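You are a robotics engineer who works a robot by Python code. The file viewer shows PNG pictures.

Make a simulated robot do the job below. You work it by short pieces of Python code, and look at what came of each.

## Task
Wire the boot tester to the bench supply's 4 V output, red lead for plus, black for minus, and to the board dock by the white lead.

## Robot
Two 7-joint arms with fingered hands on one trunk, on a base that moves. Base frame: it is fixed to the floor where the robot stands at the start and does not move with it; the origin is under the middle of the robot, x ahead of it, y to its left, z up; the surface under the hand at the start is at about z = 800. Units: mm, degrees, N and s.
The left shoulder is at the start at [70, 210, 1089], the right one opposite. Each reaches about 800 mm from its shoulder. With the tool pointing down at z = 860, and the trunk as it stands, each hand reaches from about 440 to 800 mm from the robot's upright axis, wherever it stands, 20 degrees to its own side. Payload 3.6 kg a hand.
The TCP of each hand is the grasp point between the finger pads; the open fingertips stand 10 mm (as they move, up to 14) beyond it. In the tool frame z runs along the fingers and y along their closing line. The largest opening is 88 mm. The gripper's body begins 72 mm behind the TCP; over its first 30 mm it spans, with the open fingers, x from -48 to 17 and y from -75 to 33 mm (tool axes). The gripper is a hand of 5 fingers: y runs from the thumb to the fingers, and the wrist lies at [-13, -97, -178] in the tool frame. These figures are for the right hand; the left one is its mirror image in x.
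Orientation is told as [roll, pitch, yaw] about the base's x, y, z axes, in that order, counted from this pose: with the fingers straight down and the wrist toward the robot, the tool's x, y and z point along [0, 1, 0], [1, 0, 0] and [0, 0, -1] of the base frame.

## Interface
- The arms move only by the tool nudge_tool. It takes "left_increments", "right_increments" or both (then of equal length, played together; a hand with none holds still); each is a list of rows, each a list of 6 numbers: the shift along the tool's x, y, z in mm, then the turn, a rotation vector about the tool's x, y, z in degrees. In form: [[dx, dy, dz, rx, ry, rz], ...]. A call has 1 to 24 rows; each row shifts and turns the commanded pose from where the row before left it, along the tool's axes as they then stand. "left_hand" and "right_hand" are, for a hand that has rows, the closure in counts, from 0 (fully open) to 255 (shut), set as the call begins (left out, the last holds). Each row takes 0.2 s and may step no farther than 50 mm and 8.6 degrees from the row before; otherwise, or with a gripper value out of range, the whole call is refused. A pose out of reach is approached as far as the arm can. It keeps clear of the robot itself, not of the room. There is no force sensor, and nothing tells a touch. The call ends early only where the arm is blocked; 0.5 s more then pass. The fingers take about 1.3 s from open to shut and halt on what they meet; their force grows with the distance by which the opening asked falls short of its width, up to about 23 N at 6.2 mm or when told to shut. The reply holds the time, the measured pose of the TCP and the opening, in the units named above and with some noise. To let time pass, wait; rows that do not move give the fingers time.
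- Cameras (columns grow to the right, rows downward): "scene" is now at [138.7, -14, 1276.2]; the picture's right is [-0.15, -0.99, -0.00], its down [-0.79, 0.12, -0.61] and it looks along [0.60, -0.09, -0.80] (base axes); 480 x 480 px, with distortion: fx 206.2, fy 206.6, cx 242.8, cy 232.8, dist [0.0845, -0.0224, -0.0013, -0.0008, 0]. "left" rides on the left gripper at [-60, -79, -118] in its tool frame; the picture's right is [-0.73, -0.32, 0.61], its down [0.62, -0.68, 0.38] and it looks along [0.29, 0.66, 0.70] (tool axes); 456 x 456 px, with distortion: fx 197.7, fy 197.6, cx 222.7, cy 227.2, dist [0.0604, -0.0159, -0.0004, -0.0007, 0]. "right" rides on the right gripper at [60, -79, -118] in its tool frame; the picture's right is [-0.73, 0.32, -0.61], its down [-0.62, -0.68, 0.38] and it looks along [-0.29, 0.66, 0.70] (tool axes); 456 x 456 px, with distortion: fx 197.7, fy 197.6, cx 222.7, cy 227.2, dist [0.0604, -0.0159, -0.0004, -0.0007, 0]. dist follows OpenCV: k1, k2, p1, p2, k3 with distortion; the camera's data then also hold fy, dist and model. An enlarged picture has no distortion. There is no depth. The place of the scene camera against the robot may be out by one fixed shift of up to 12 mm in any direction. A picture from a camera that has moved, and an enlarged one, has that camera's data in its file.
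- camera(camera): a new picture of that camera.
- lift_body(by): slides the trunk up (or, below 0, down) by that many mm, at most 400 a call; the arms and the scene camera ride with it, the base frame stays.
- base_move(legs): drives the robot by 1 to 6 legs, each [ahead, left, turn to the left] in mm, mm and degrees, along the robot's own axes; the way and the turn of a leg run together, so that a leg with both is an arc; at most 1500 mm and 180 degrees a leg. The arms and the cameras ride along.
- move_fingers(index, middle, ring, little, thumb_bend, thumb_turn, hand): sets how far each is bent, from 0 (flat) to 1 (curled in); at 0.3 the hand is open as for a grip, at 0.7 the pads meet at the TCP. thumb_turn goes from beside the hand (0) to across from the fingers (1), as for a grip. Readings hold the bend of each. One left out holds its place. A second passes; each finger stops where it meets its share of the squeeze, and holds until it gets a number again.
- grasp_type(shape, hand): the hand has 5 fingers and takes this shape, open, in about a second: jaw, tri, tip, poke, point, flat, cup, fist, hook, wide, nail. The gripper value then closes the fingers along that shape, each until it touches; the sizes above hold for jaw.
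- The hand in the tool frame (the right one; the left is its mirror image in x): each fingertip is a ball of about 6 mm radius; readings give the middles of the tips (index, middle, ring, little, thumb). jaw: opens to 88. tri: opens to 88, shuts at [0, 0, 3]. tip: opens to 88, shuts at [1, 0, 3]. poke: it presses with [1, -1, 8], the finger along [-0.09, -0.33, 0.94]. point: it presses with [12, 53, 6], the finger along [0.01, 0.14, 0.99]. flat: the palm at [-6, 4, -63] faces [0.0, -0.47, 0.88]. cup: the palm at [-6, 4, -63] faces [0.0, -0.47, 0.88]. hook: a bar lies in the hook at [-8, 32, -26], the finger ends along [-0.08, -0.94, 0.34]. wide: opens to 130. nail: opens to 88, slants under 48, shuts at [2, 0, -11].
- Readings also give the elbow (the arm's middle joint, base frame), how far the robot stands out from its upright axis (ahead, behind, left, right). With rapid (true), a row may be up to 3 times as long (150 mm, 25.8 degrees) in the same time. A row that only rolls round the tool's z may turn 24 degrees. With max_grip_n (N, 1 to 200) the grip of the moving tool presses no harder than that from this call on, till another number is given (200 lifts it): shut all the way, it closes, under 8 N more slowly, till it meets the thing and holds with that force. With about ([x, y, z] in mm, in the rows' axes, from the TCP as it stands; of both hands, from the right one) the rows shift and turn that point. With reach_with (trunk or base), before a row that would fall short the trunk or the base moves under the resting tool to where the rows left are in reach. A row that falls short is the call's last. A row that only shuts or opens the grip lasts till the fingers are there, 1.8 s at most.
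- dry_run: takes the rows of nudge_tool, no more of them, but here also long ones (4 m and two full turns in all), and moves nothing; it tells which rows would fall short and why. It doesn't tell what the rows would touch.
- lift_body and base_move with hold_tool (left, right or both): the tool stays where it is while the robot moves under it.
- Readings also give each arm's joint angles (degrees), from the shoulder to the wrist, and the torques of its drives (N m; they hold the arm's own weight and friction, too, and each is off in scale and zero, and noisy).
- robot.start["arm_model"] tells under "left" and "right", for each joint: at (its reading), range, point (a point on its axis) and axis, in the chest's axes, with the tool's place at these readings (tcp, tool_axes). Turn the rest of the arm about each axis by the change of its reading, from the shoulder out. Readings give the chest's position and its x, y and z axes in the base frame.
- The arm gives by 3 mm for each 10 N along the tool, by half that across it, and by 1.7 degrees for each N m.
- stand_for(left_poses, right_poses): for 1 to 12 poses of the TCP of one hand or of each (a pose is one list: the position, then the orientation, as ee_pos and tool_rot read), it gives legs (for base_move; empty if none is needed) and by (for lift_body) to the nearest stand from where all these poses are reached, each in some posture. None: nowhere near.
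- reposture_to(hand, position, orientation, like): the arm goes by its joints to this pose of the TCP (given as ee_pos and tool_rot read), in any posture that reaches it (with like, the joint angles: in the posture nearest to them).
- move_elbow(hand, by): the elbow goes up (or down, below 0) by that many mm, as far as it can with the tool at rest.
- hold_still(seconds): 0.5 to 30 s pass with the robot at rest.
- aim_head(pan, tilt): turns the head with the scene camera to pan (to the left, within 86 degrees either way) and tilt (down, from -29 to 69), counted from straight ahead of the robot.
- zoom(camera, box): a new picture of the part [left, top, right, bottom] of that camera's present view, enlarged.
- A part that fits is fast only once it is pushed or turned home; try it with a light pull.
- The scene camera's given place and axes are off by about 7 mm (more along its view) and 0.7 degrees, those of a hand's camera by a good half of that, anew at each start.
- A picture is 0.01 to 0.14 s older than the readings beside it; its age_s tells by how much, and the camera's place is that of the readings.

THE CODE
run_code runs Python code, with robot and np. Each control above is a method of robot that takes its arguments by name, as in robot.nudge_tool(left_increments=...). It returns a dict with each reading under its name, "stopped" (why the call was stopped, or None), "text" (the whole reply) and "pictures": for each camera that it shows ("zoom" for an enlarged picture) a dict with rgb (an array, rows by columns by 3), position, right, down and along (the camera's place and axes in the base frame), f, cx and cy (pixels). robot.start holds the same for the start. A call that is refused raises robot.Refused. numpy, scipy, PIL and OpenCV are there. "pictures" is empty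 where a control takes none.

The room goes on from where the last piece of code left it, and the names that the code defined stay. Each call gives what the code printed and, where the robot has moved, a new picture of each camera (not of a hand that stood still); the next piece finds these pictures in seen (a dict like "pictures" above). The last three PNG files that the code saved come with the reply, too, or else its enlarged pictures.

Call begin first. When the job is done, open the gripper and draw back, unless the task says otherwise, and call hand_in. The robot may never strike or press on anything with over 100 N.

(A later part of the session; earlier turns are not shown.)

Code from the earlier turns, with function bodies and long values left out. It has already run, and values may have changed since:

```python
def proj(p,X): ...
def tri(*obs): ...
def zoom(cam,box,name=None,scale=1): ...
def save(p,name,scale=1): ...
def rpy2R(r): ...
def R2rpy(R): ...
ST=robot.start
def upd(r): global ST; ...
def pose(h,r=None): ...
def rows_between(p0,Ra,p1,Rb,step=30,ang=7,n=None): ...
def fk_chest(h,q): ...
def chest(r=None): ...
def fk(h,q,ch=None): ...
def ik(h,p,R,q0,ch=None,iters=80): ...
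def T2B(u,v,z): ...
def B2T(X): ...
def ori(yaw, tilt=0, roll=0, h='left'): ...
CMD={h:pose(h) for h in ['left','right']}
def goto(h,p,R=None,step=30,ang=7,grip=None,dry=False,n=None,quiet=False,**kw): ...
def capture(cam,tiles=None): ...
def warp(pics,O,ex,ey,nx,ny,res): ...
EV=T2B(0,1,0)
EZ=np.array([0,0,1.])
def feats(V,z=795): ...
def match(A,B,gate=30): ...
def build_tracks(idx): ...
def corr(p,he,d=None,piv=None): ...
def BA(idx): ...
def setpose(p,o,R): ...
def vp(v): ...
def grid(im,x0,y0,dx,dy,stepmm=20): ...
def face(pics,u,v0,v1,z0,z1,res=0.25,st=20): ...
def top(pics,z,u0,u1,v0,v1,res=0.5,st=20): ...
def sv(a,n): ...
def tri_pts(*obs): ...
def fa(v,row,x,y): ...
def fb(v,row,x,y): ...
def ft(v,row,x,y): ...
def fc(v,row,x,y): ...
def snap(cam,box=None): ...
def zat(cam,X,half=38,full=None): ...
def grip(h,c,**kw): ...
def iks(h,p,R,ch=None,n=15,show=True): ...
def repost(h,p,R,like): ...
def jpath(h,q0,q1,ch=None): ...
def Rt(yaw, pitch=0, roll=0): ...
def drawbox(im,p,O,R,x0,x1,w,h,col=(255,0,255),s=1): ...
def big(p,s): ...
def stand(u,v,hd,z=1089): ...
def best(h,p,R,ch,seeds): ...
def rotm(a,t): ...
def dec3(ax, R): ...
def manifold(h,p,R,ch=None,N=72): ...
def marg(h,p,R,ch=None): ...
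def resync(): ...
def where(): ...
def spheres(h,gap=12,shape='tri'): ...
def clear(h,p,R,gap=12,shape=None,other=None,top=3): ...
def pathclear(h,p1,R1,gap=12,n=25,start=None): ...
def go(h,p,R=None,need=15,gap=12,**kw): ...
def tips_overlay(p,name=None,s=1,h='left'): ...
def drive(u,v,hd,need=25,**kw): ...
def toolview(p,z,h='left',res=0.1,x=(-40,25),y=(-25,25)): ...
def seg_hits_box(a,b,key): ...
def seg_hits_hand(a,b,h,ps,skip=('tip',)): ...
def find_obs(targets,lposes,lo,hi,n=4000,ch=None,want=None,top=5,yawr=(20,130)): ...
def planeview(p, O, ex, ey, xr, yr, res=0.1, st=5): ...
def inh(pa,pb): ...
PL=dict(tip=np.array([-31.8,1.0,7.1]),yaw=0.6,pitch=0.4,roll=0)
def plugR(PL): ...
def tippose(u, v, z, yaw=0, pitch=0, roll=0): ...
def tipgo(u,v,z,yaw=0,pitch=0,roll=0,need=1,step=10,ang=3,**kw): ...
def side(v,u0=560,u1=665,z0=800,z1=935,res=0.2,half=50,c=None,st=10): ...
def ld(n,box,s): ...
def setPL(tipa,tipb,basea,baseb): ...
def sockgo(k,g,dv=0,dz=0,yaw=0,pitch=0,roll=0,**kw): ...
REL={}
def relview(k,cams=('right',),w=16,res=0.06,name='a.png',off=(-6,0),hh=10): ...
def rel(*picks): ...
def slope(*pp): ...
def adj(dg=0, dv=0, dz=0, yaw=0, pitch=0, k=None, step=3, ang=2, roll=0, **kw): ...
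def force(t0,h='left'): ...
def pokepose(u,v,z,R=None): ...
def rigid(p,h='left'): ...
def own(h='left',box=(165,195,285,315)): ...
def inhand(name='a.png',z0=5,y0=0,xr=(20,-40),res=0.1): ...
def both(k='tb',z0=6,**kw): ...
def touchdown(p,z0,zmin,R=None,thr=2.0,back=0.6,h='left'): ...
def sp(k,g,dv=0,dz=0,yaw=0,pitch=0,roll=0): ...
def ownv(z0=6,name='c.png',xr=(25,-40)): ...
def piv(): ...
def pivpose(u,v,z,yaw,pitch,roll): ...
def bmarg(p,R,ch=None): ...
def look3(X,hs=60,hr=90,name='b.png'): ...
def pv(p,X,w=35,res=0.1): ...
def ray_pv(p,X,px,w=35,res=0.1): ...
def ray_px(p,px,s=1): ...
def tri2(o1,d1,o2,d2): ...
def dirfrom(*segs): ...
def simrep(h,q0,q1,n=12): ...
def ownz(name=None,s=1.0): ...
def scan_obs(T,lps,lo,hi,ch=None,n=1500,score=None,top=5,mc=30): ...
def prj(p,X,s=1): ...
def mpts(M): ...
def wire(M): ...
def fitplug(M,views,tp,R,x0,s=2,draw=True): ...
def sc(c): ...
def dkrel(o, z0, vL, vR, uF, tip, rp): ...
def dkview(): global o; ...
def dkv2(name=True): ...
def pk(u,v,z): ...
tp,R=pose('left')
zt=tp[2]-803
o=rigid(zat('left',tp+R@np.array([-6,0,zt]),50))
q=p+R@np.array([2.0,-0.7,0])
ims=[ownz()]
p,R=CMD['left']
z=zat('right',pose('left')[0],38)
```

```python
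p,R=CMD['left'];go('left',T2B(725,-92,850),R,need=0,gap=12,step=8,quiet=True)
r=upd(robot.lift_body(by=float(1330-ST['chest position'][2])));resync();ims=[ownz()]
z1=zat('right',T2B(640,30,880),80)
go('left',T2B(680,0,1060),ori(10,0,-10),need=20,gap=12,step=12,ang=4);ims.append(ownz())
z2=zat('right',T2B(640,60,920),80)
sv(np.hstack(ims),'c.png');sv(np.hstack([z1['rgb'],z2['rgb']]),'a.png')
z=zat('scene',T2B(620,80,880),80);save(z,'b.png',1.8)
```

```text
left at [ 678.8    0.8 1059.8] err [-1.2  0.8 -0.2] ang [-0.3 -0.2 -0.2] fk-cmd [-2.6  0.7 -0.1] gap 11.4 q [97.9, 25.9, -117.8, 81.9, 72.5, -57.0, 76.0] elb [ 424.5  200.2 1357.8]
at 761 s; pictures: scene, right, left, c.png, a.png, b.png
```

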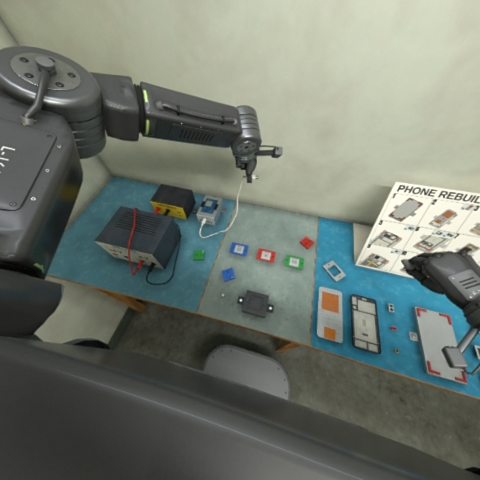

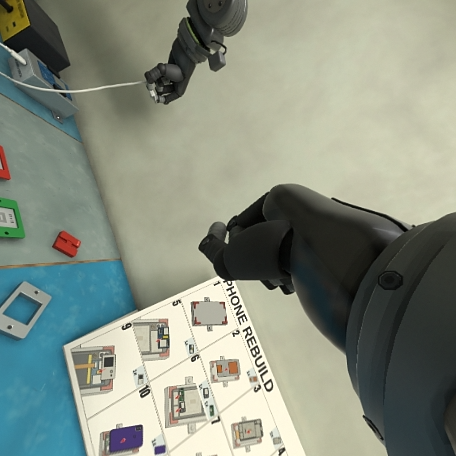

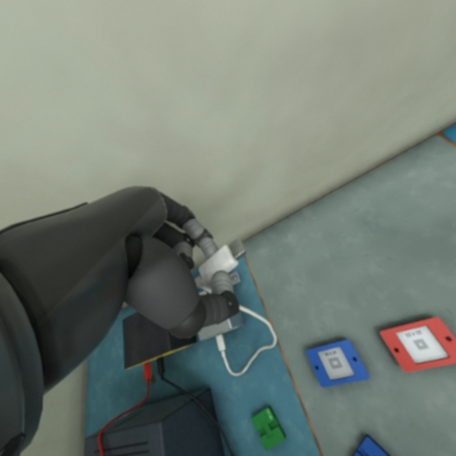

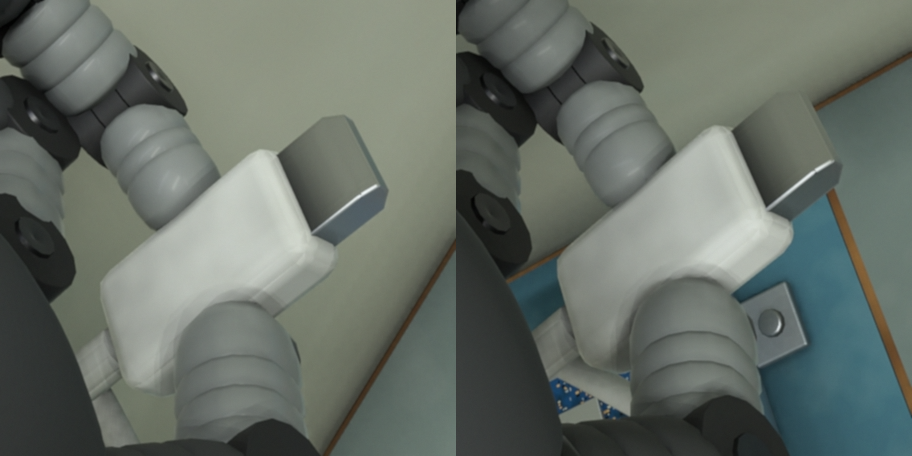

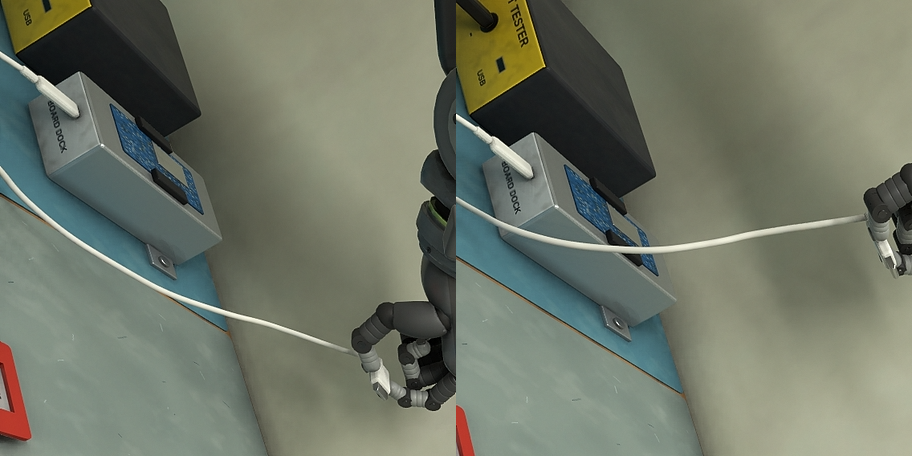

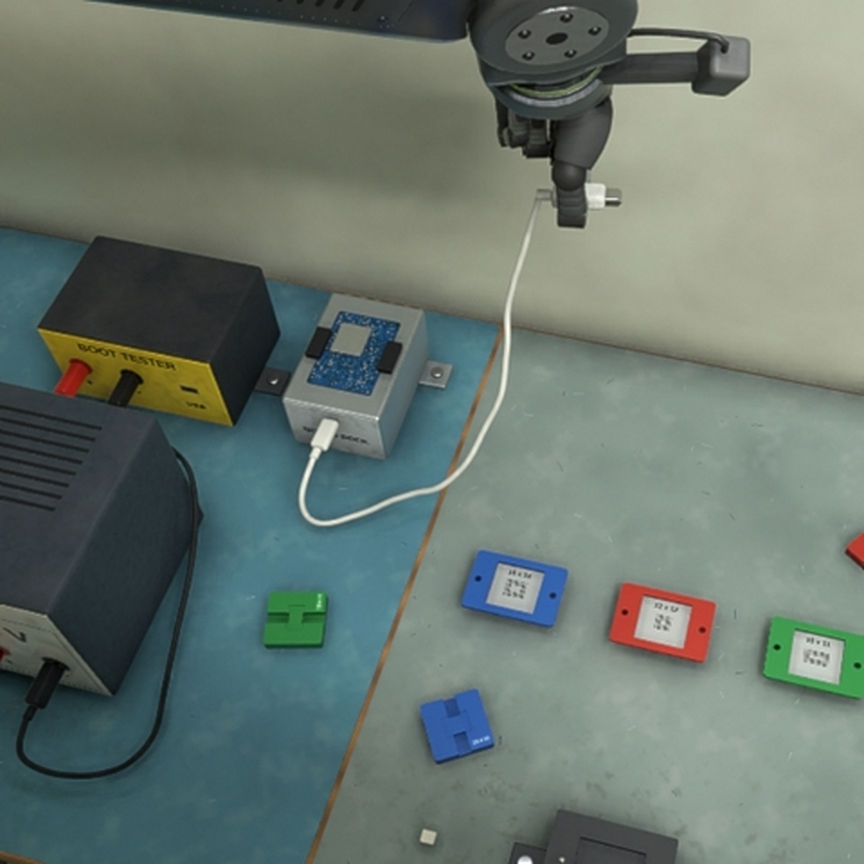

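```python
W=[(T2B(600,70,1090),ori(35,0,-15)),(T2B(520,150,1080),ori(60,0,-20)),(T2B(520,190,1010),ori(78,0,-15))]
prev=CMD['left'];rows=[]
for p,R in W:
    rows+=rows_between(prev[0],prev[1],p,R,n=7);prev=(p,R);print(bmarg(p,R))
t=robot.dry_run(left_increments=rows)['text'];print(t[:300])
ims=[];zs=[]
if t.startswith('every'):
    for p,R in W:
        go('left',p,R,need=30,gap=12,step=12,ang=4);ims.append(ownz());zs.append(zat('right',T2B(570,150,920),80)['rgb'])
    sv(np.hstack(ims),'c.png');sv(np.hstack(zs),'a.png')
    z=zat('scene',T2B(570,150,900),80);save(z,'b.png',1.8)
```

```text
(14, [114.0, 35.0, -132.0, 102.0, 81.0, -63.0, 102.0])
(7, [121.0, 53.0, -139.0, 116.0, 80.0, -69.0, 121.0])
(9, [107.0, 53.0, -137.0, 111.0, 71.0, -71.0, 140.0])
every row is in reach
left fingertips at the last pose, as now bent (base frame): [[563.0, -30.0, 1014.0], [553.0, -26.0, 1055.0], [542.0, -18.0, 1061.0], [534.0, -12.0, 1065.0], [548.0, -49.0, 1022.0]]
left at [ 599.    72.3 1088.1] err [-1.   2.3 -1.9] ang [-0.  -0.1 -0.1] fk-cmd [-2.4  1.5 -0.5] gap 11.2 q [104.5, 41.2, -117.9, 102.6, 73.8, -72.5, 100.4] elb [ 379.1  272.9 1382.6]
left at [ 519.5  151.3 1076.3] err [-0.5  1.3 -3.7] ang [-0.3  0.1 -0.2] fk-cmd [-2.9  2.6 -2.2] gap 11.2 q [110.2, 58.5, -125.3, 116.7, 75.8, -77.1, 119.4] elb [ 310.6  339.7 1379.1]
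left at [ 520.2  190.9 1006.2] err [ 0.2  0.9 -3.8] ang [-0.3 -0.3 -0.2] fk-cmd [-2.4  2.1 -2.4] gap 11.2 q [102.7, 56.5, -130.4, 111.4, 68.6, -75.1, 138.5] elb [ 324.1  331.8 1354.4]
at 768 s; pictures: scene, left, c.png, a.png, b.png
```

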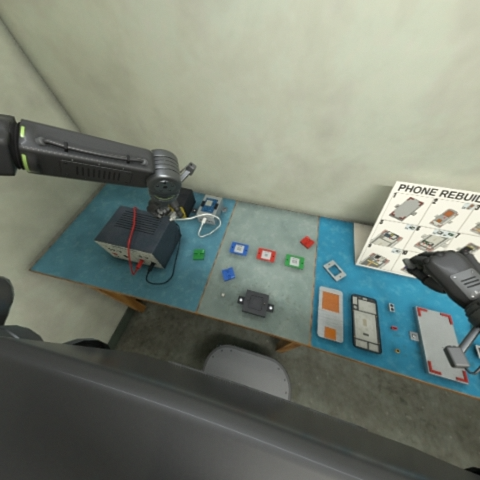

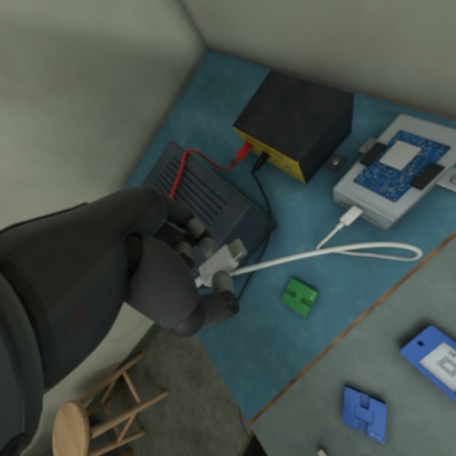

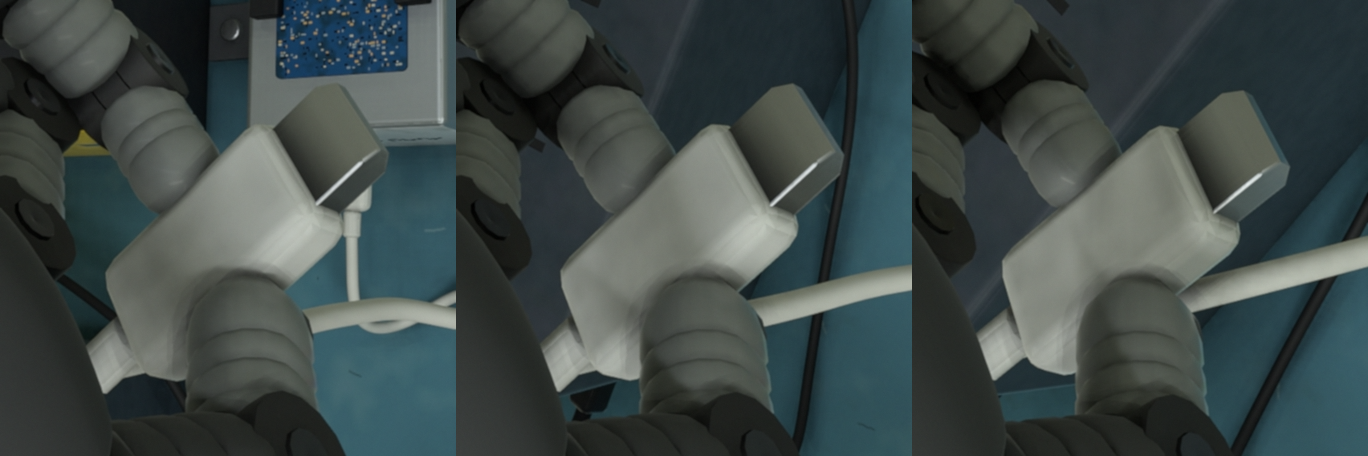

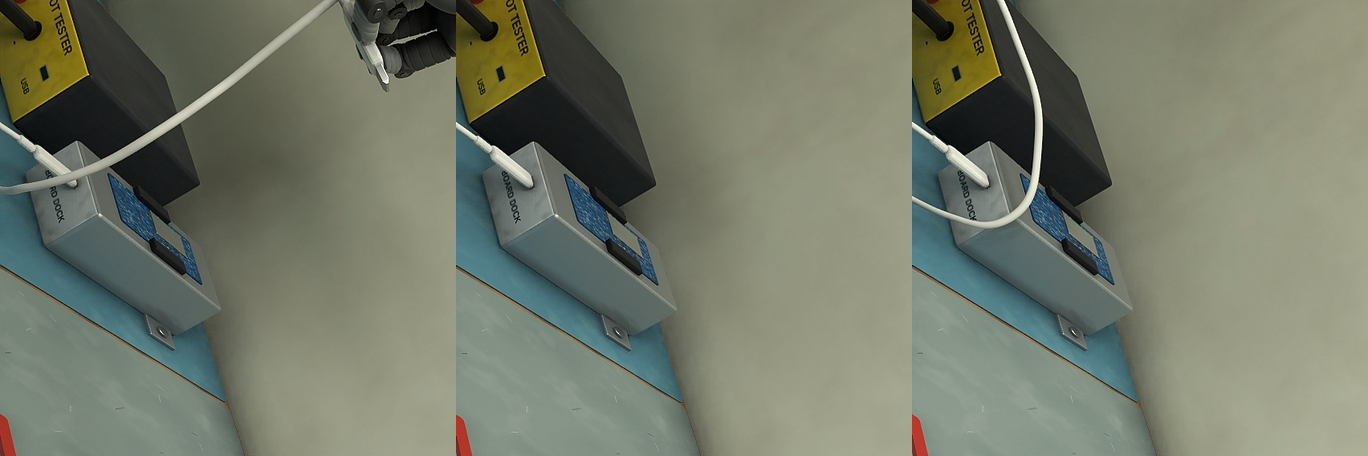

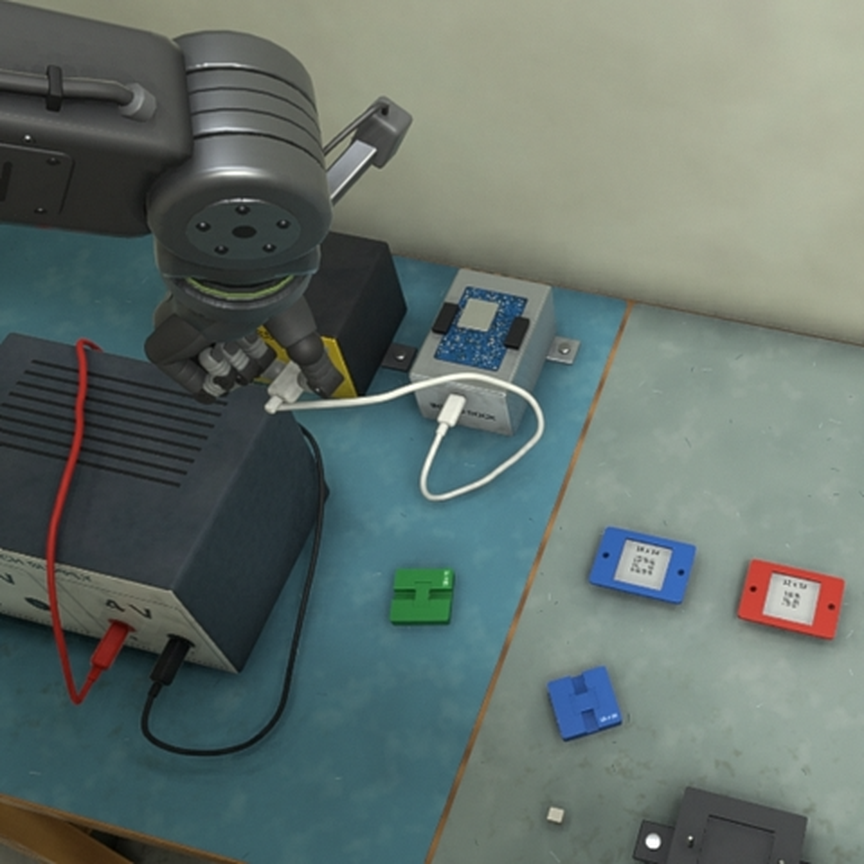

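```python
go('left',T2B(590,215,940),ori(85,0,-8),need=15,gap=12,step=10,ang=4)
PL.update(tip=np.array([-26.5,-1.5,-8.]),yaw=0,pitch=-6,roll=0)
lps=[sp('tu',-9),sp('tu',4),sp('tu',4,-40,10,pitch=8),CMD['left']]
print([marg('left',*l) for l in lps],[clear('left',*l,12)[:2] for l in lps])
T=[T2B(647,284.6,841.6),T2B(605,284,841),T2B(610,220,900)]
def sc(c):
    d=np.array([647,284.6,841.6])-c;return -np.linalg.norm(d)*0.1-abs(np.degrees(np.arctan2(d[0],d[1]))-13)*2-abs(np.degrees(np.arctan2(-d[2],d[1]))-12)*0.6
O3=scan_obs(T,lps,(560,-70,885),(600,30,935),None,n=4000,score=sc,mc=25)
z=zat('scene',T2B(600,170,880),60);save(z,'b.png',1.8)
```

```text
left at [590.7 215.8 937.9] err [ 0.7  0.8 -2.1] ang [-0.   0.  -0.1] fk-cmd [-1.4  2.2 -1.9] gap 11.2 q [90.2, 41.4, -129.8, 84.6, 70.2, -70.5, 139.0] elb [ 378.1  278.9 1310.8]
[18, 19, 19, 11] [[(-1.6, 'tester', 'f'), (20.4, 'supply', 'lit')], [(7.4, 'supply', 'lit'), (11.4, 'tester', 'f')], [(8.0, 'tester', 'f'), (14.6, 'supply', 'lit')], [(22.4, 'supply', 'tip'), (75.8, 'tester', 'tip')]]
-28.4 tcp [689.7  35.8 929.4] rpy [-51. -27.  71.] cam [567. -57. 917.] 16 59.6
-29.9 tcp [682.3  34.4 941.9] rpy [-53. -22.  72.] cam [562. -62. 932.] 22 53.9
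-30.4 tcp [676.3  49.  952.2] rpy [-50. -33.  76.] cam [564. -55. 933.] 18 40.8
-30.5 tcp [686.   42.3 939.6] rpy [-48. -36.  71.] cam [566. -52. 921.] 14 51.8
-31.1 tcp [697.1  51.6 938.4] rpy [-54. -29.  67.] cam [568. -30. 918.] 11 39.3
at 771 s; pictures: scene, left, b.png
```

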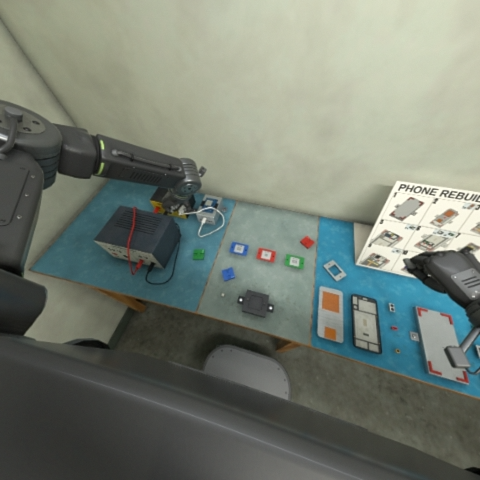

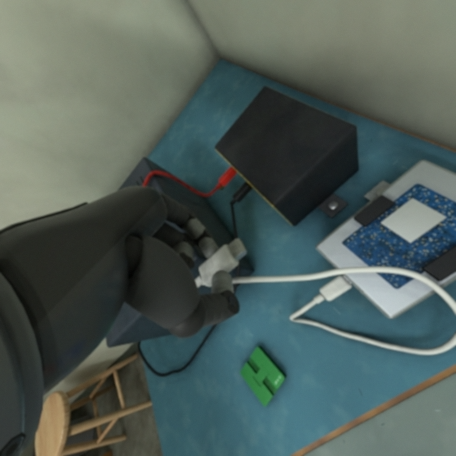

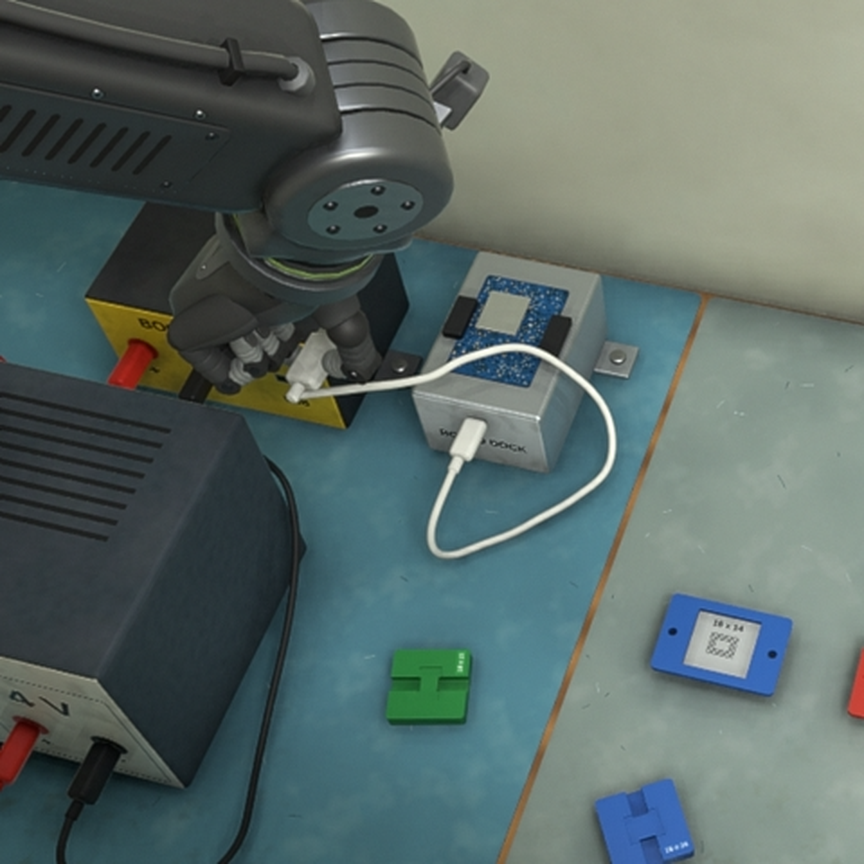

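```python
OU=(O3[0][1],O3[0][2])
go('right',T2B(630,-100,1030),OU[1],need=30,gap=30,step=35,ang=6,quiet=True)
go('right',OU[0],OU[1],need=25,gap=30,step=15,ang=6)
tp,R=pose('left');X=tp+R@np.array([-6,0,-6])
a=zat('right',X,38);c=rigid(zat('left',X,38));save(a,'a.png',2);save(c,'c.png',2)
z=zat('right',T2B(647,290,845),38);sv(planeview(z,T2B(647.5,0,0),EV,EZ,(345,250),(890,815),0.1,5),'b.png')
```

```text
right at [692.1  36.1 932.9] err [2.4 0.3 3.5] ang [ 0.2  0.2 -0.2] fk-cmd [0.1 1.1 4.6] gap 0.1 q [39.0, -12.0, -37.5, 32.9, -57.0, 24.9, 22.2] elb [ 335.8 -248.9 1118.1]
at 777 s; pictures: scene, right, a.png, c.png, b.png
```

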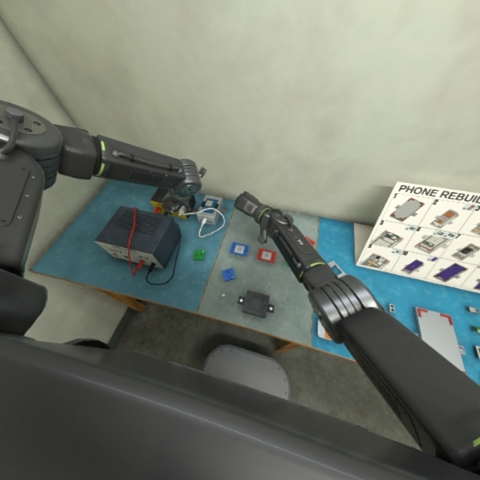

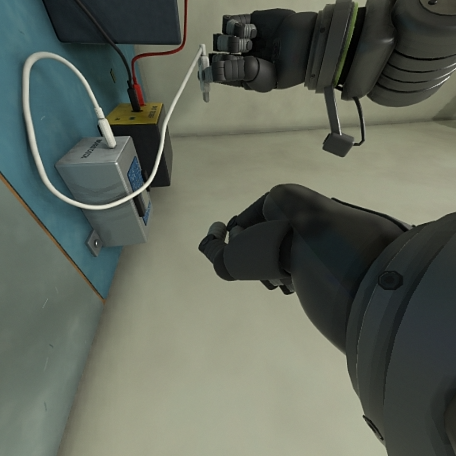

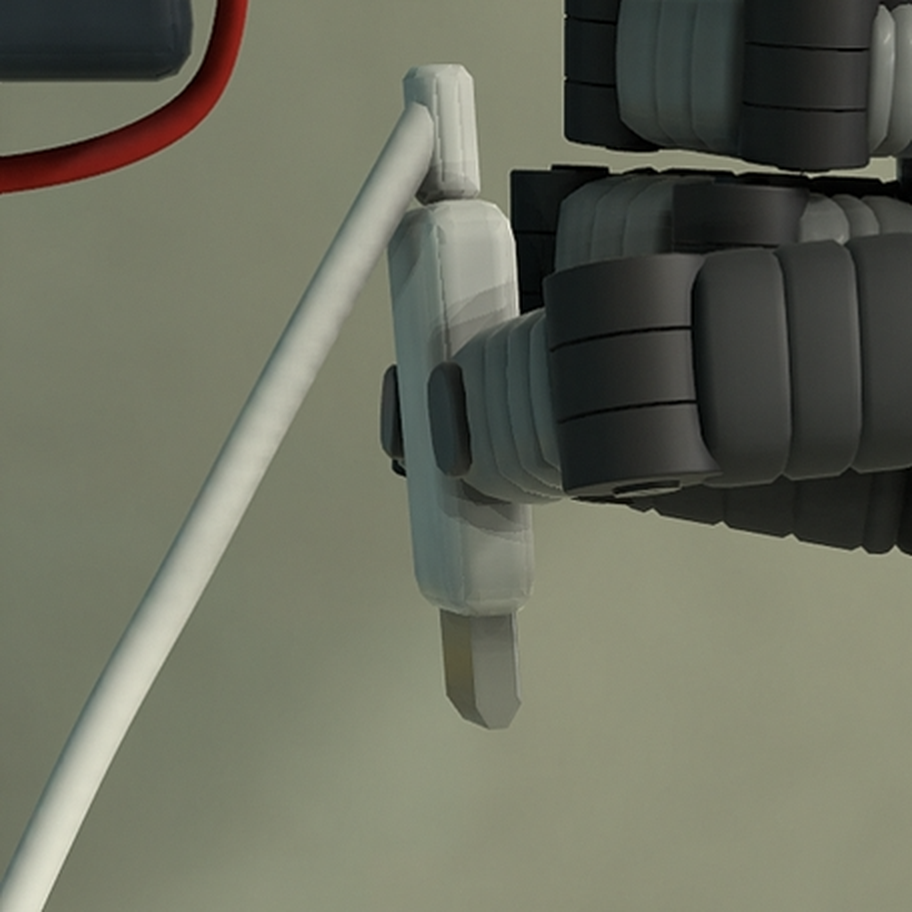

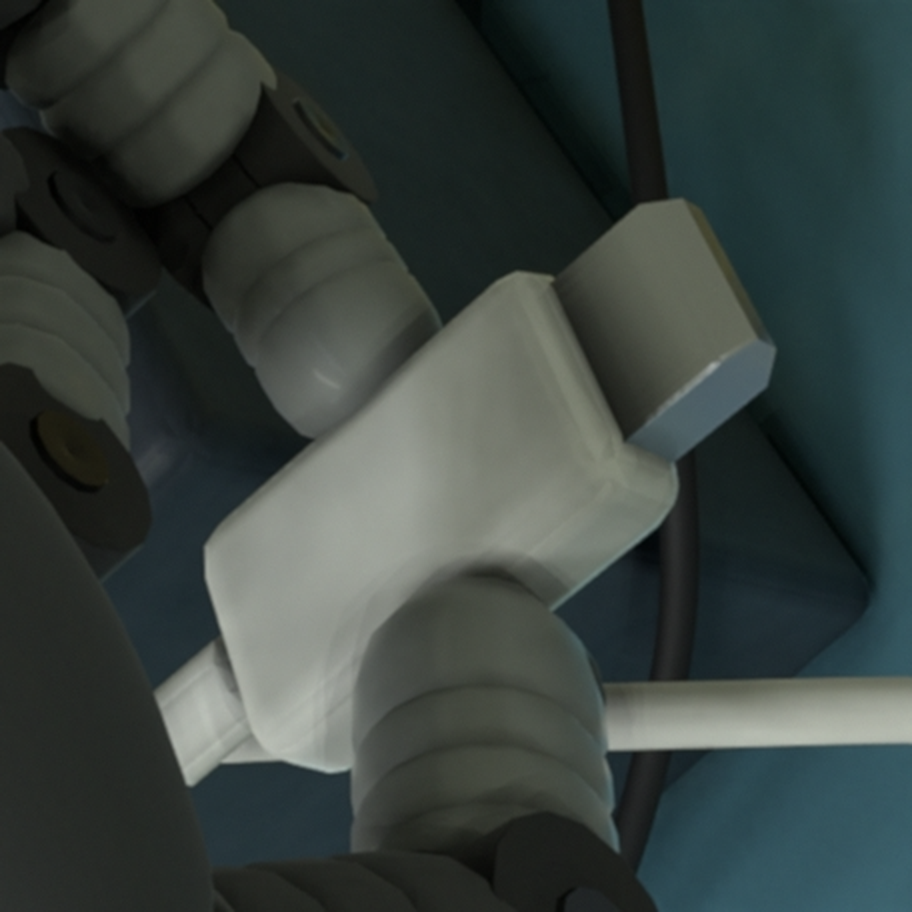

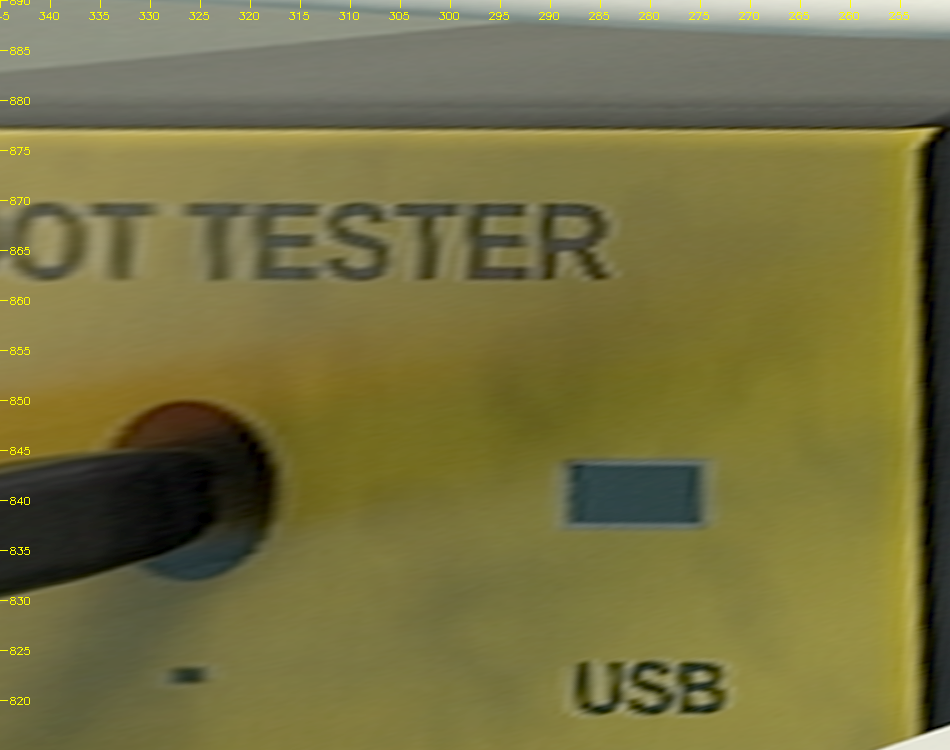

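```python
MA=dict(L=10,w=6,h=2.25,fw=4.9,fh=1.0,tl=2.4,bl=29.2,bw=8,bh=4,rl=9.8)
x=fitplug(MA,[(c,dict(fbT=(555,280),ffT=(685,199),nfT=(757,337),nbT=(626,440),nbB=(674,461),nfB=(775,348))),(a,dict(nbT=(515,612),nbB=(472,615),fbB=(441,610),nfT=(511,725),nfB=(490,729),rel=(437,68)))],tp,R,[-26,0,-8,0,-5,0])
```

```text
fit [-26.0, -0.1, -5.2, -1.6, -1.8, -0.2, 2.8, 2.6] sd [0.3, 0.5, 0.7, 0.4, 0.3, 0.6] rms 2.42
at 777 s; pictures: a.png
```

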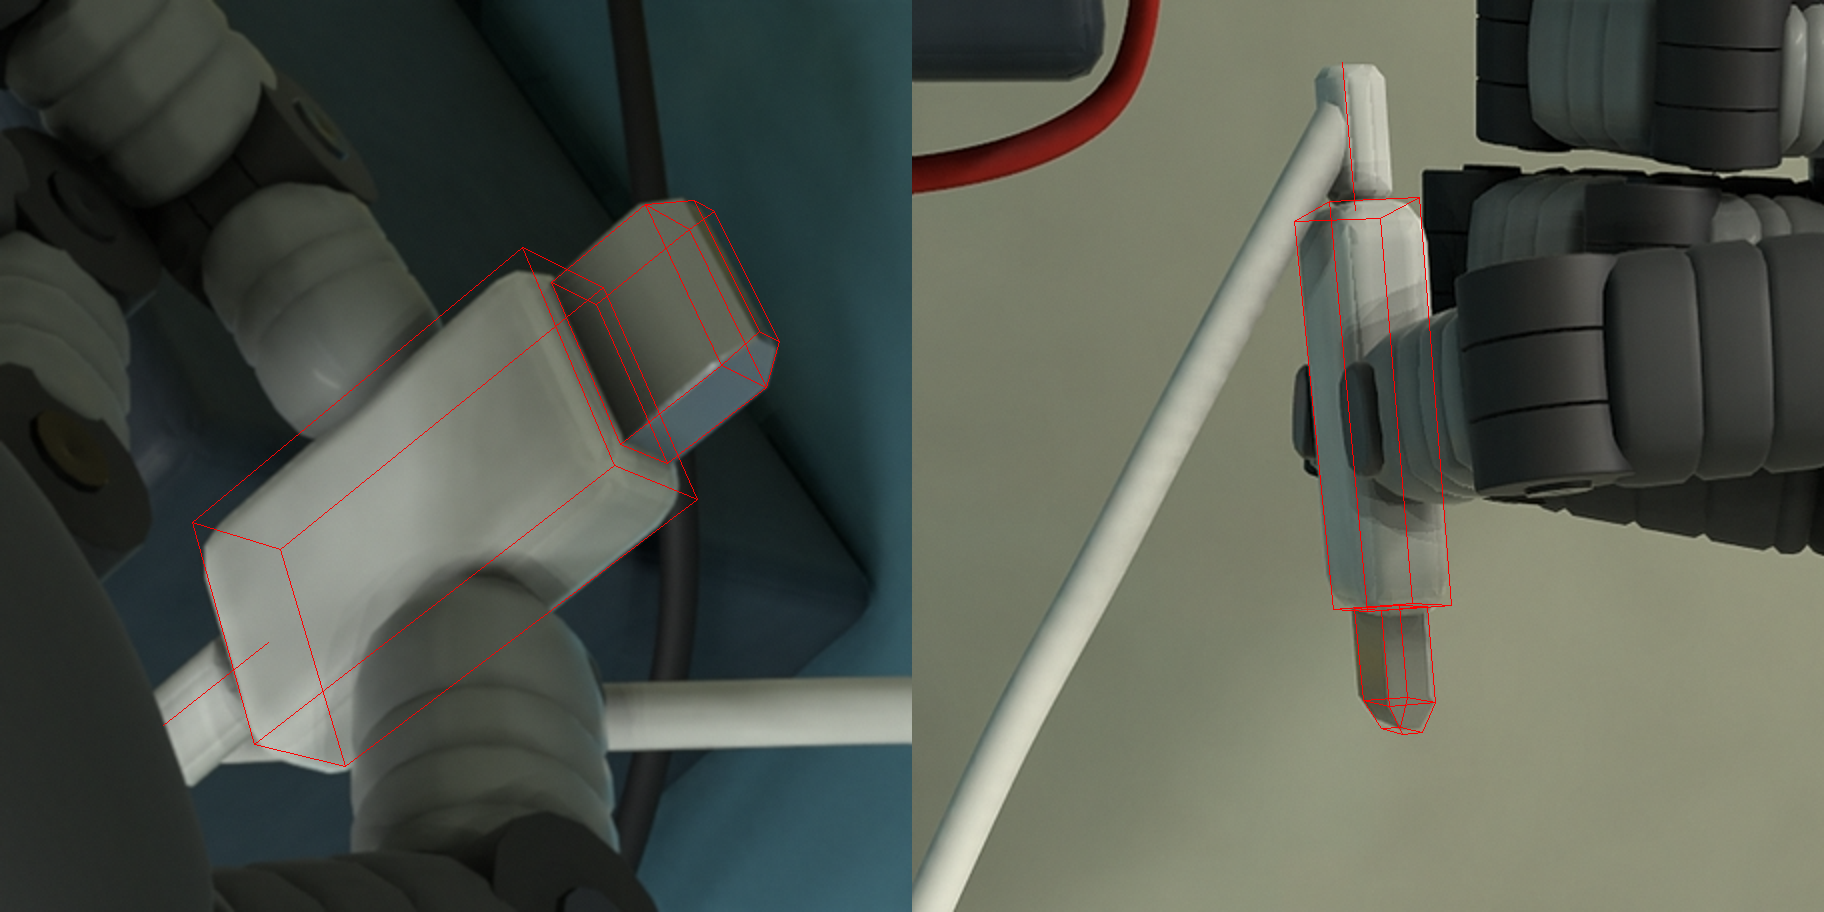

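```python
PL.update(tip=np.array([-25.8,-0.6,-5.7]),yaw=-1.6,pitch=-1.3,roll=0)
for a_ in [(636,232,900,0,8,0),(640,238,848,0,10,0),(641,260,845,0,10,0),(641,284,843,0,10,0),(644,284,842,0,5,0),(648,284,842,0,2,0),(656,284,842,0,0,0)]:
    p,R=tippose(*a_);print(a_,B2T(p),marg('left',p,R),clear('left',p,R,14,other=CMD['right'])[:3])
tipgo(632,230,905,0,8,0,need=8,step=8,ang=3);ims=[ownz()]
tipgo(638,238,850,0,10,0,need=5,step=6,ang=3);ims.append(ownz());sv(np.hstack(ims),'c.png')
look3(T2B(620,230,850),45,70,'b.png')
```

```text
(636, 232, 900, 0, 8, 0) [609.6 231.9 898.5] 8 [(15.6, 'supply', 'lit'), (31.4, 'tester', 'tip'), (49.3, 'dock', 'tip')]
(640, 238, 848, 0, 10, 0) [613.6 237.9 847.5] 15 [(10.0, 'supply', 'lit'), (12.4, 'tester', 'f'), (23.2, 'dock', 'th')]
(641, 260, 845, 0, 10, 0) [614.6 259.9 844.5] 19 [(10.3, 'supply', 'lit'), (11.4, 'tester', 'f'), (29.1, 'dock', 'th')]
(641, 284, 843, 0, 10, 0) [614.6 283.9 842.5] 14 [(9.6, 'supply', 'lit'), (11.4, 'tester', 'f'), (33.0, 'table', 'tip')]
(644, 284, 842, 0, 5, 0) [617.7 283.9 839.2] 19 [(8.8, 'supply', 'lit'), (10.7, 'tester', 'f'), (30.3, 'table', 'tip')]
(648, 284, 842, 0, 2, 0) [621.9 283.9 837.8] 18 [(8.0, 'tester', 'f'), (10.7, 'supply', 'lit'), (29.4, 'table', 'tip')]
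(656, 284, 842, 0, 0, 0) [630.1 283.9 836.9] 19 [(0.9, 'tester', 'f'), (16.4, 'supply', 'palm'), (28.7, 'table', 'tip')]
left at [607.  231.3 901.3] err [ 1.4  1.4 -2.2] ang [-0.1 -0.1 -0.1] fk-cmd [-0.4  1.3 -1.2] gap 11.1 q [80.1, 27.9, -128.3, 58.7, 78.5, -78.0, 129.8] elb [ 409.8  211.6 1265.1]
Traceback (most recent call last):
  File "code245", line 5, in <module>
    tipgo(638,238,850,0,10,0,need=5,step=6,ang=3);ims.append(ownz());sv(np.hstack(ims),'c.png')
    ~~~~~^^^^^^^^^^^^^^^^^^^^^^^^^^^^^^^^^^^^^^^^
  File "code50", line 4, in tipgo
    p,R=tippose(u,v,z,yaw,pitch,roll);return go('left',p,R,need=need,gap=10,step=step,ang=ang,**kw)
                                             ~~^^^^^^^^^^^^^^^^^^^^^^^^^^^^^^^^^^^^^^^^^^^^^^^^^^^^
  File "code30", line 33, in go
    if c[0]<need: raise Exception('clearance '+str(c))
                  ^^^^^^^^^^^^^^^^^^^^^^^^^^^^^^^^^^^^
Exception: clearance (4.0, 'supply', 'lit', np.float64(0.42))
at 780 s; pictures: scene, left, 2021_zoom.png
```

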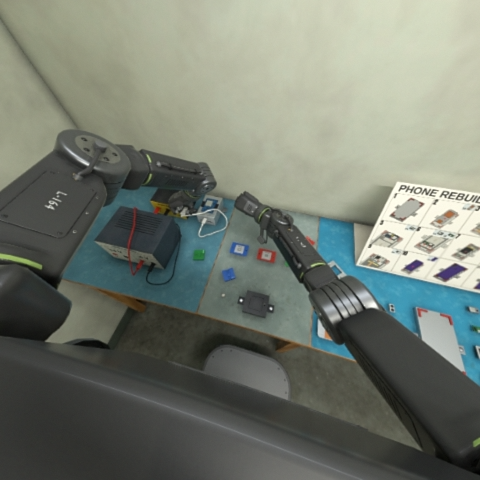

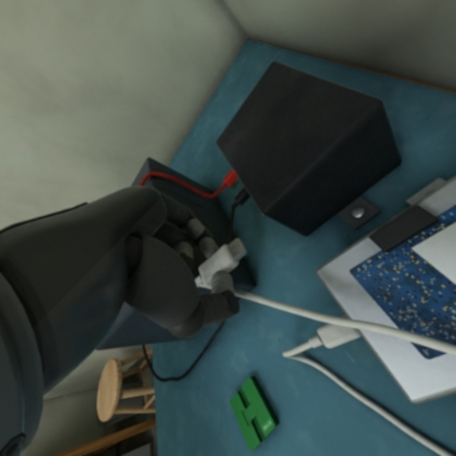

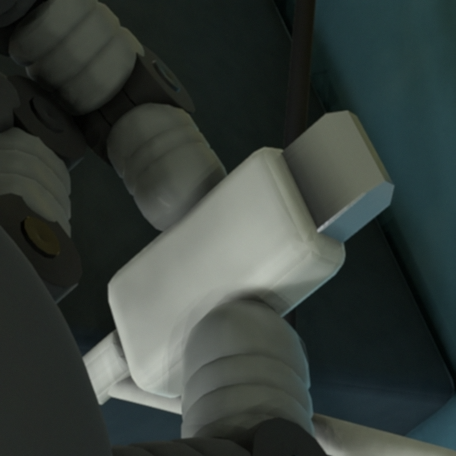

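```python
tipgo(641,233,900,0,9,0,need=8,step=5,ang=3,quiet=True)
tipgo(641,238,850,0,10,0,need=5,step=6,ang=3);ownz('c.png',1.5)
look3(T2B(630,200,850),50,80,'b.png')
```

```text
left at [614.9 239.4 845.9] err [ 0.3  1.5 -3.6] ang [-0.2 -0.5 -0.2] fk-cmd [-0.6  1.  -2.1] gap 11.1 q [67.9, 18.7, -124.8, 33.5, 80.4, -73.5, 117.6] elb [ 403.4  166.  1204.9]
at 783 s; pictures: scene, left, c.png, b.png
```

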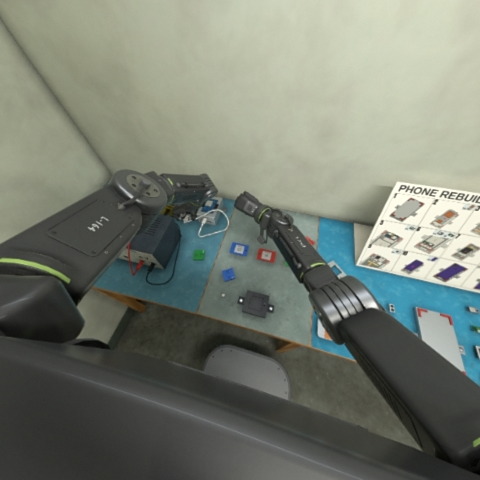

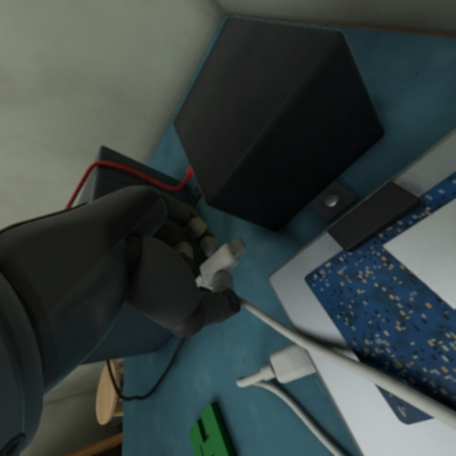

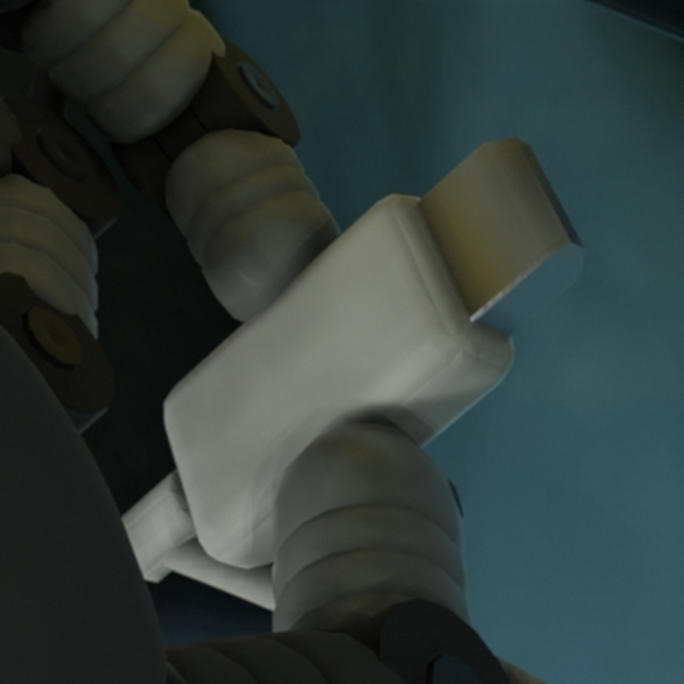

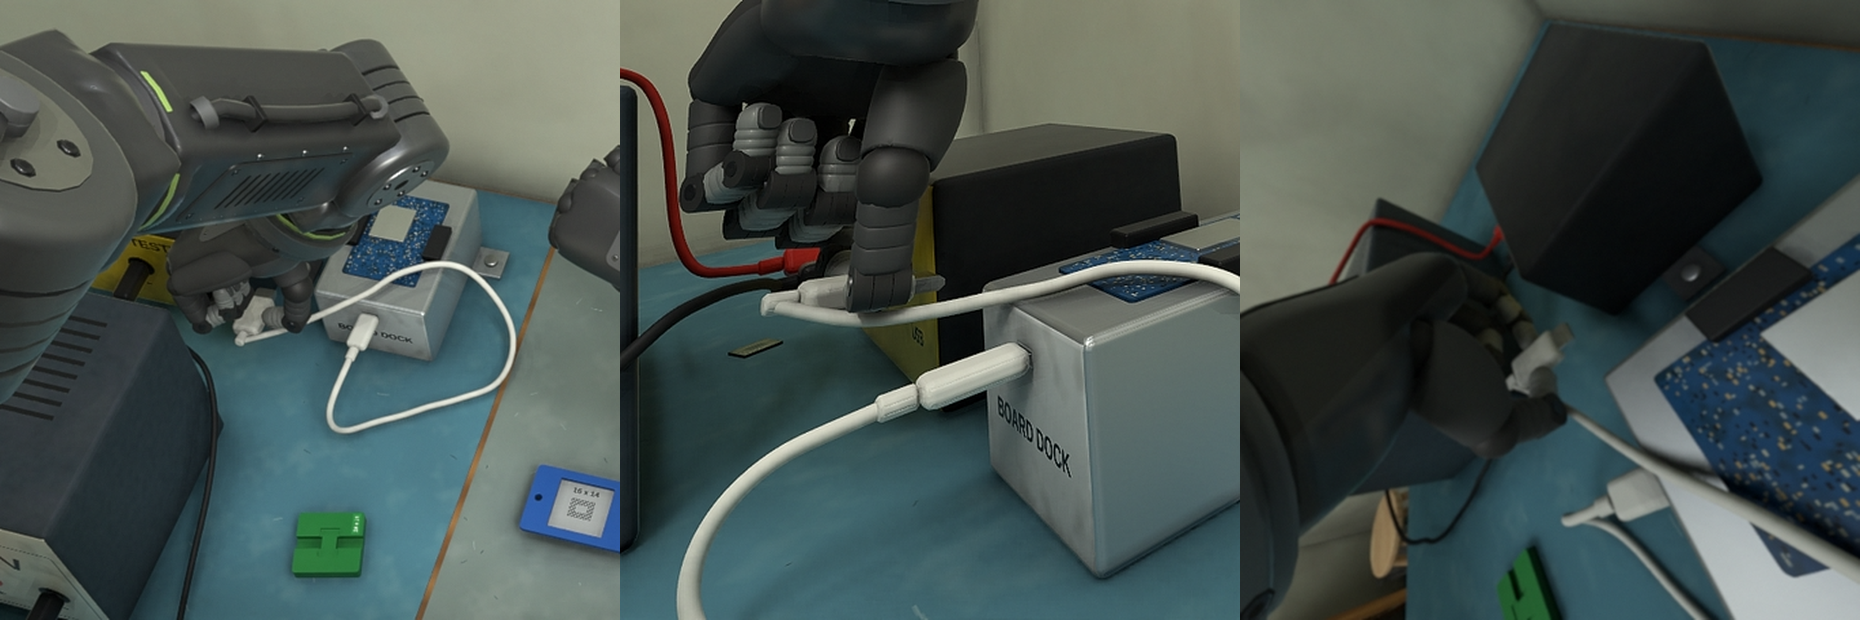

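```python
o=rigid(zat('left',T2B(660,290,865),90))
A=top([o],878.6,635,720,240,350,0.14,10);B=top([o],799.3,635,720,240,350,0.14,10);sv(np.hstack([A,B]),'c.png')
print(B2T(o['position']),B2T(pose('left')[0]+pose('left')[1]@PL['tip']))
a=zat('right',T2B(640,245,846),38);sv(pv(a,T2B(630,245,846),w=28,res=0.06),'a.png')
```

```text
[699.3 165.3 944.7] [641.3 239.4 846.7]
at 783 s; pictures: c.png, a.png
```

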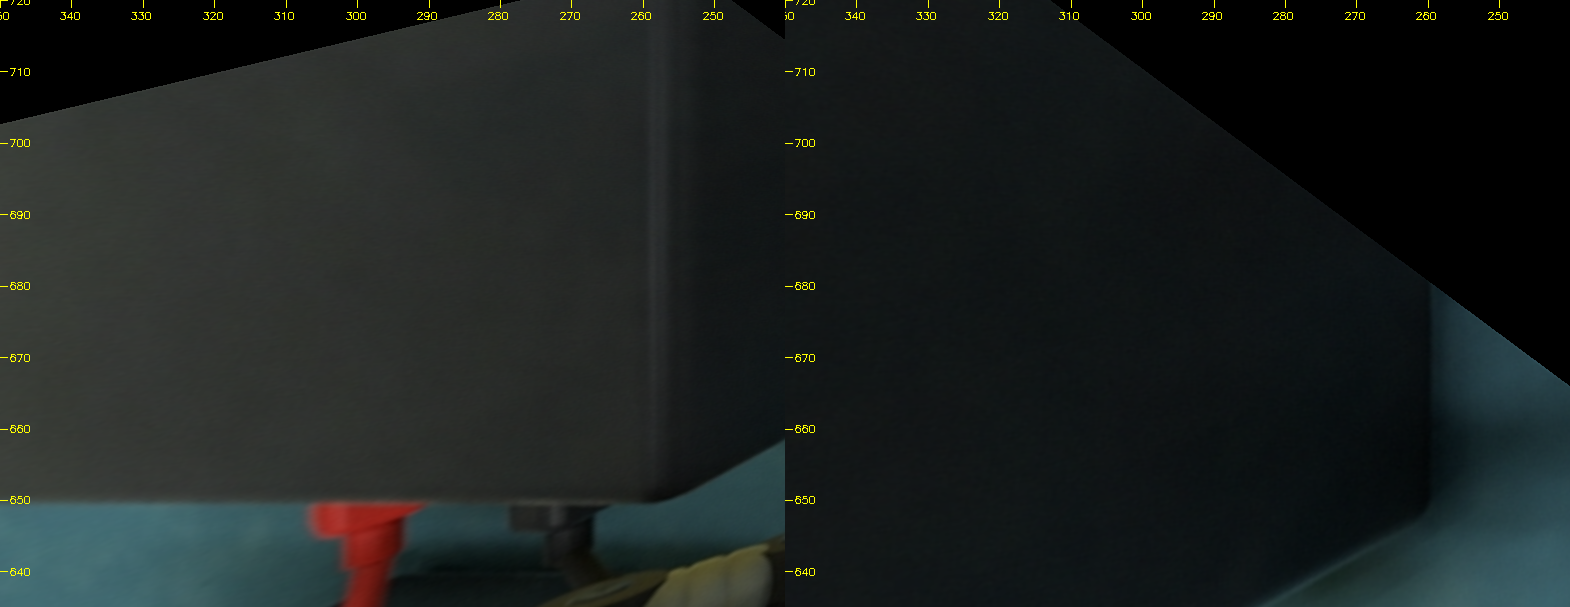

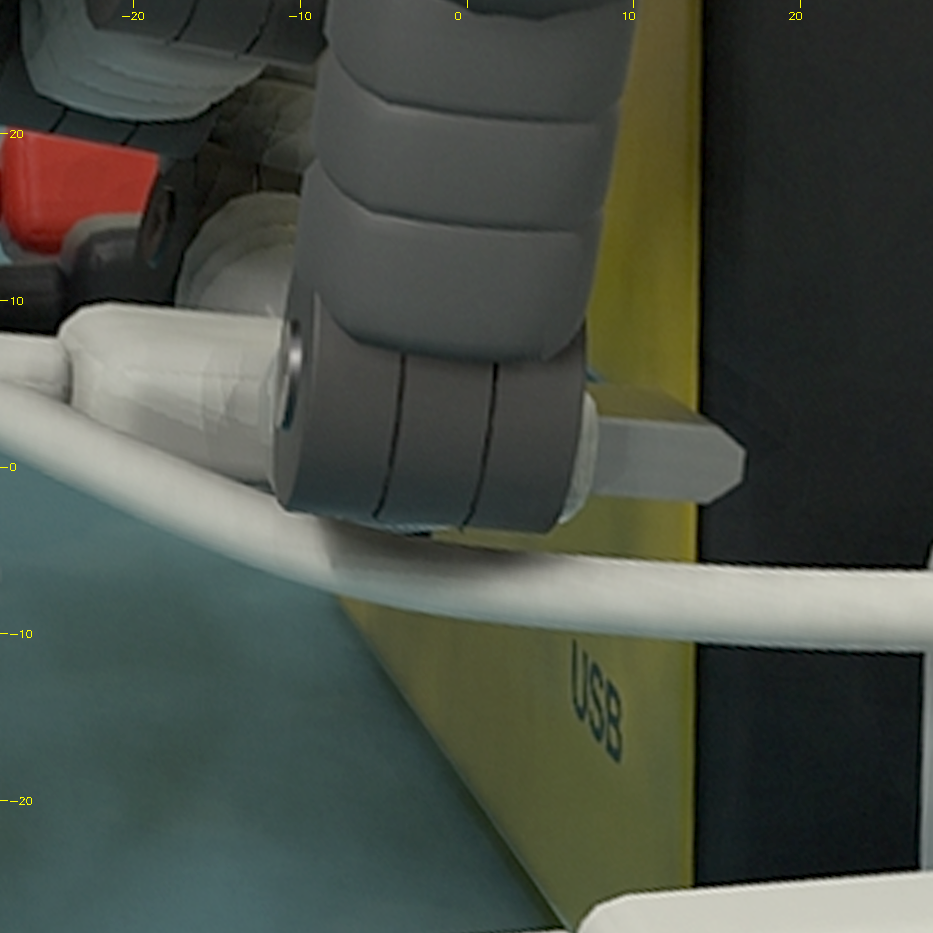

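```python
t0=np.array(ST['left_joint torques'])
tipgo(641,262,846,0,9,0,need=5,step=5,ang=3,quiet=True);print(force(t0))
tipgo(641.5,284,844,0,8,0,need=5,step=5,ang=3);print(force(t0),B2T(pose('left')[0]+pose('left')[1]@PL['tip']))
relview('tu',w=16,hh=10,res=0.035,off=(-8,-1));print([np.round(np.array(c[:3]),2).tolist() for c in REL['c']])
look3(T2B(630,240,850),50,70,'b.png')
```

```text
[-0.3  0.8  0.6]
left at [616.4 284.2 840.1] err [ 1.2  0.4 -2.4] ang [-0.3 -0.  -0.3] fk-cmd [-0.5  0.1 -1.7] gap 11.1 q [65.4, 20.9, -123.2, 27.9, 79.3, -69.0, 112.9] elb [ 395.3  174.1 1196.1]
[ 0.3  1.6 -1.2] [642.7 284.2 841.6]
[[[0.97, -0.23, 0.0], [0.05, 0.21, 0.98], [0.22, 0.95, -0.22]]]
at 786 s; pictures: scene, left, a.png, b.png
```

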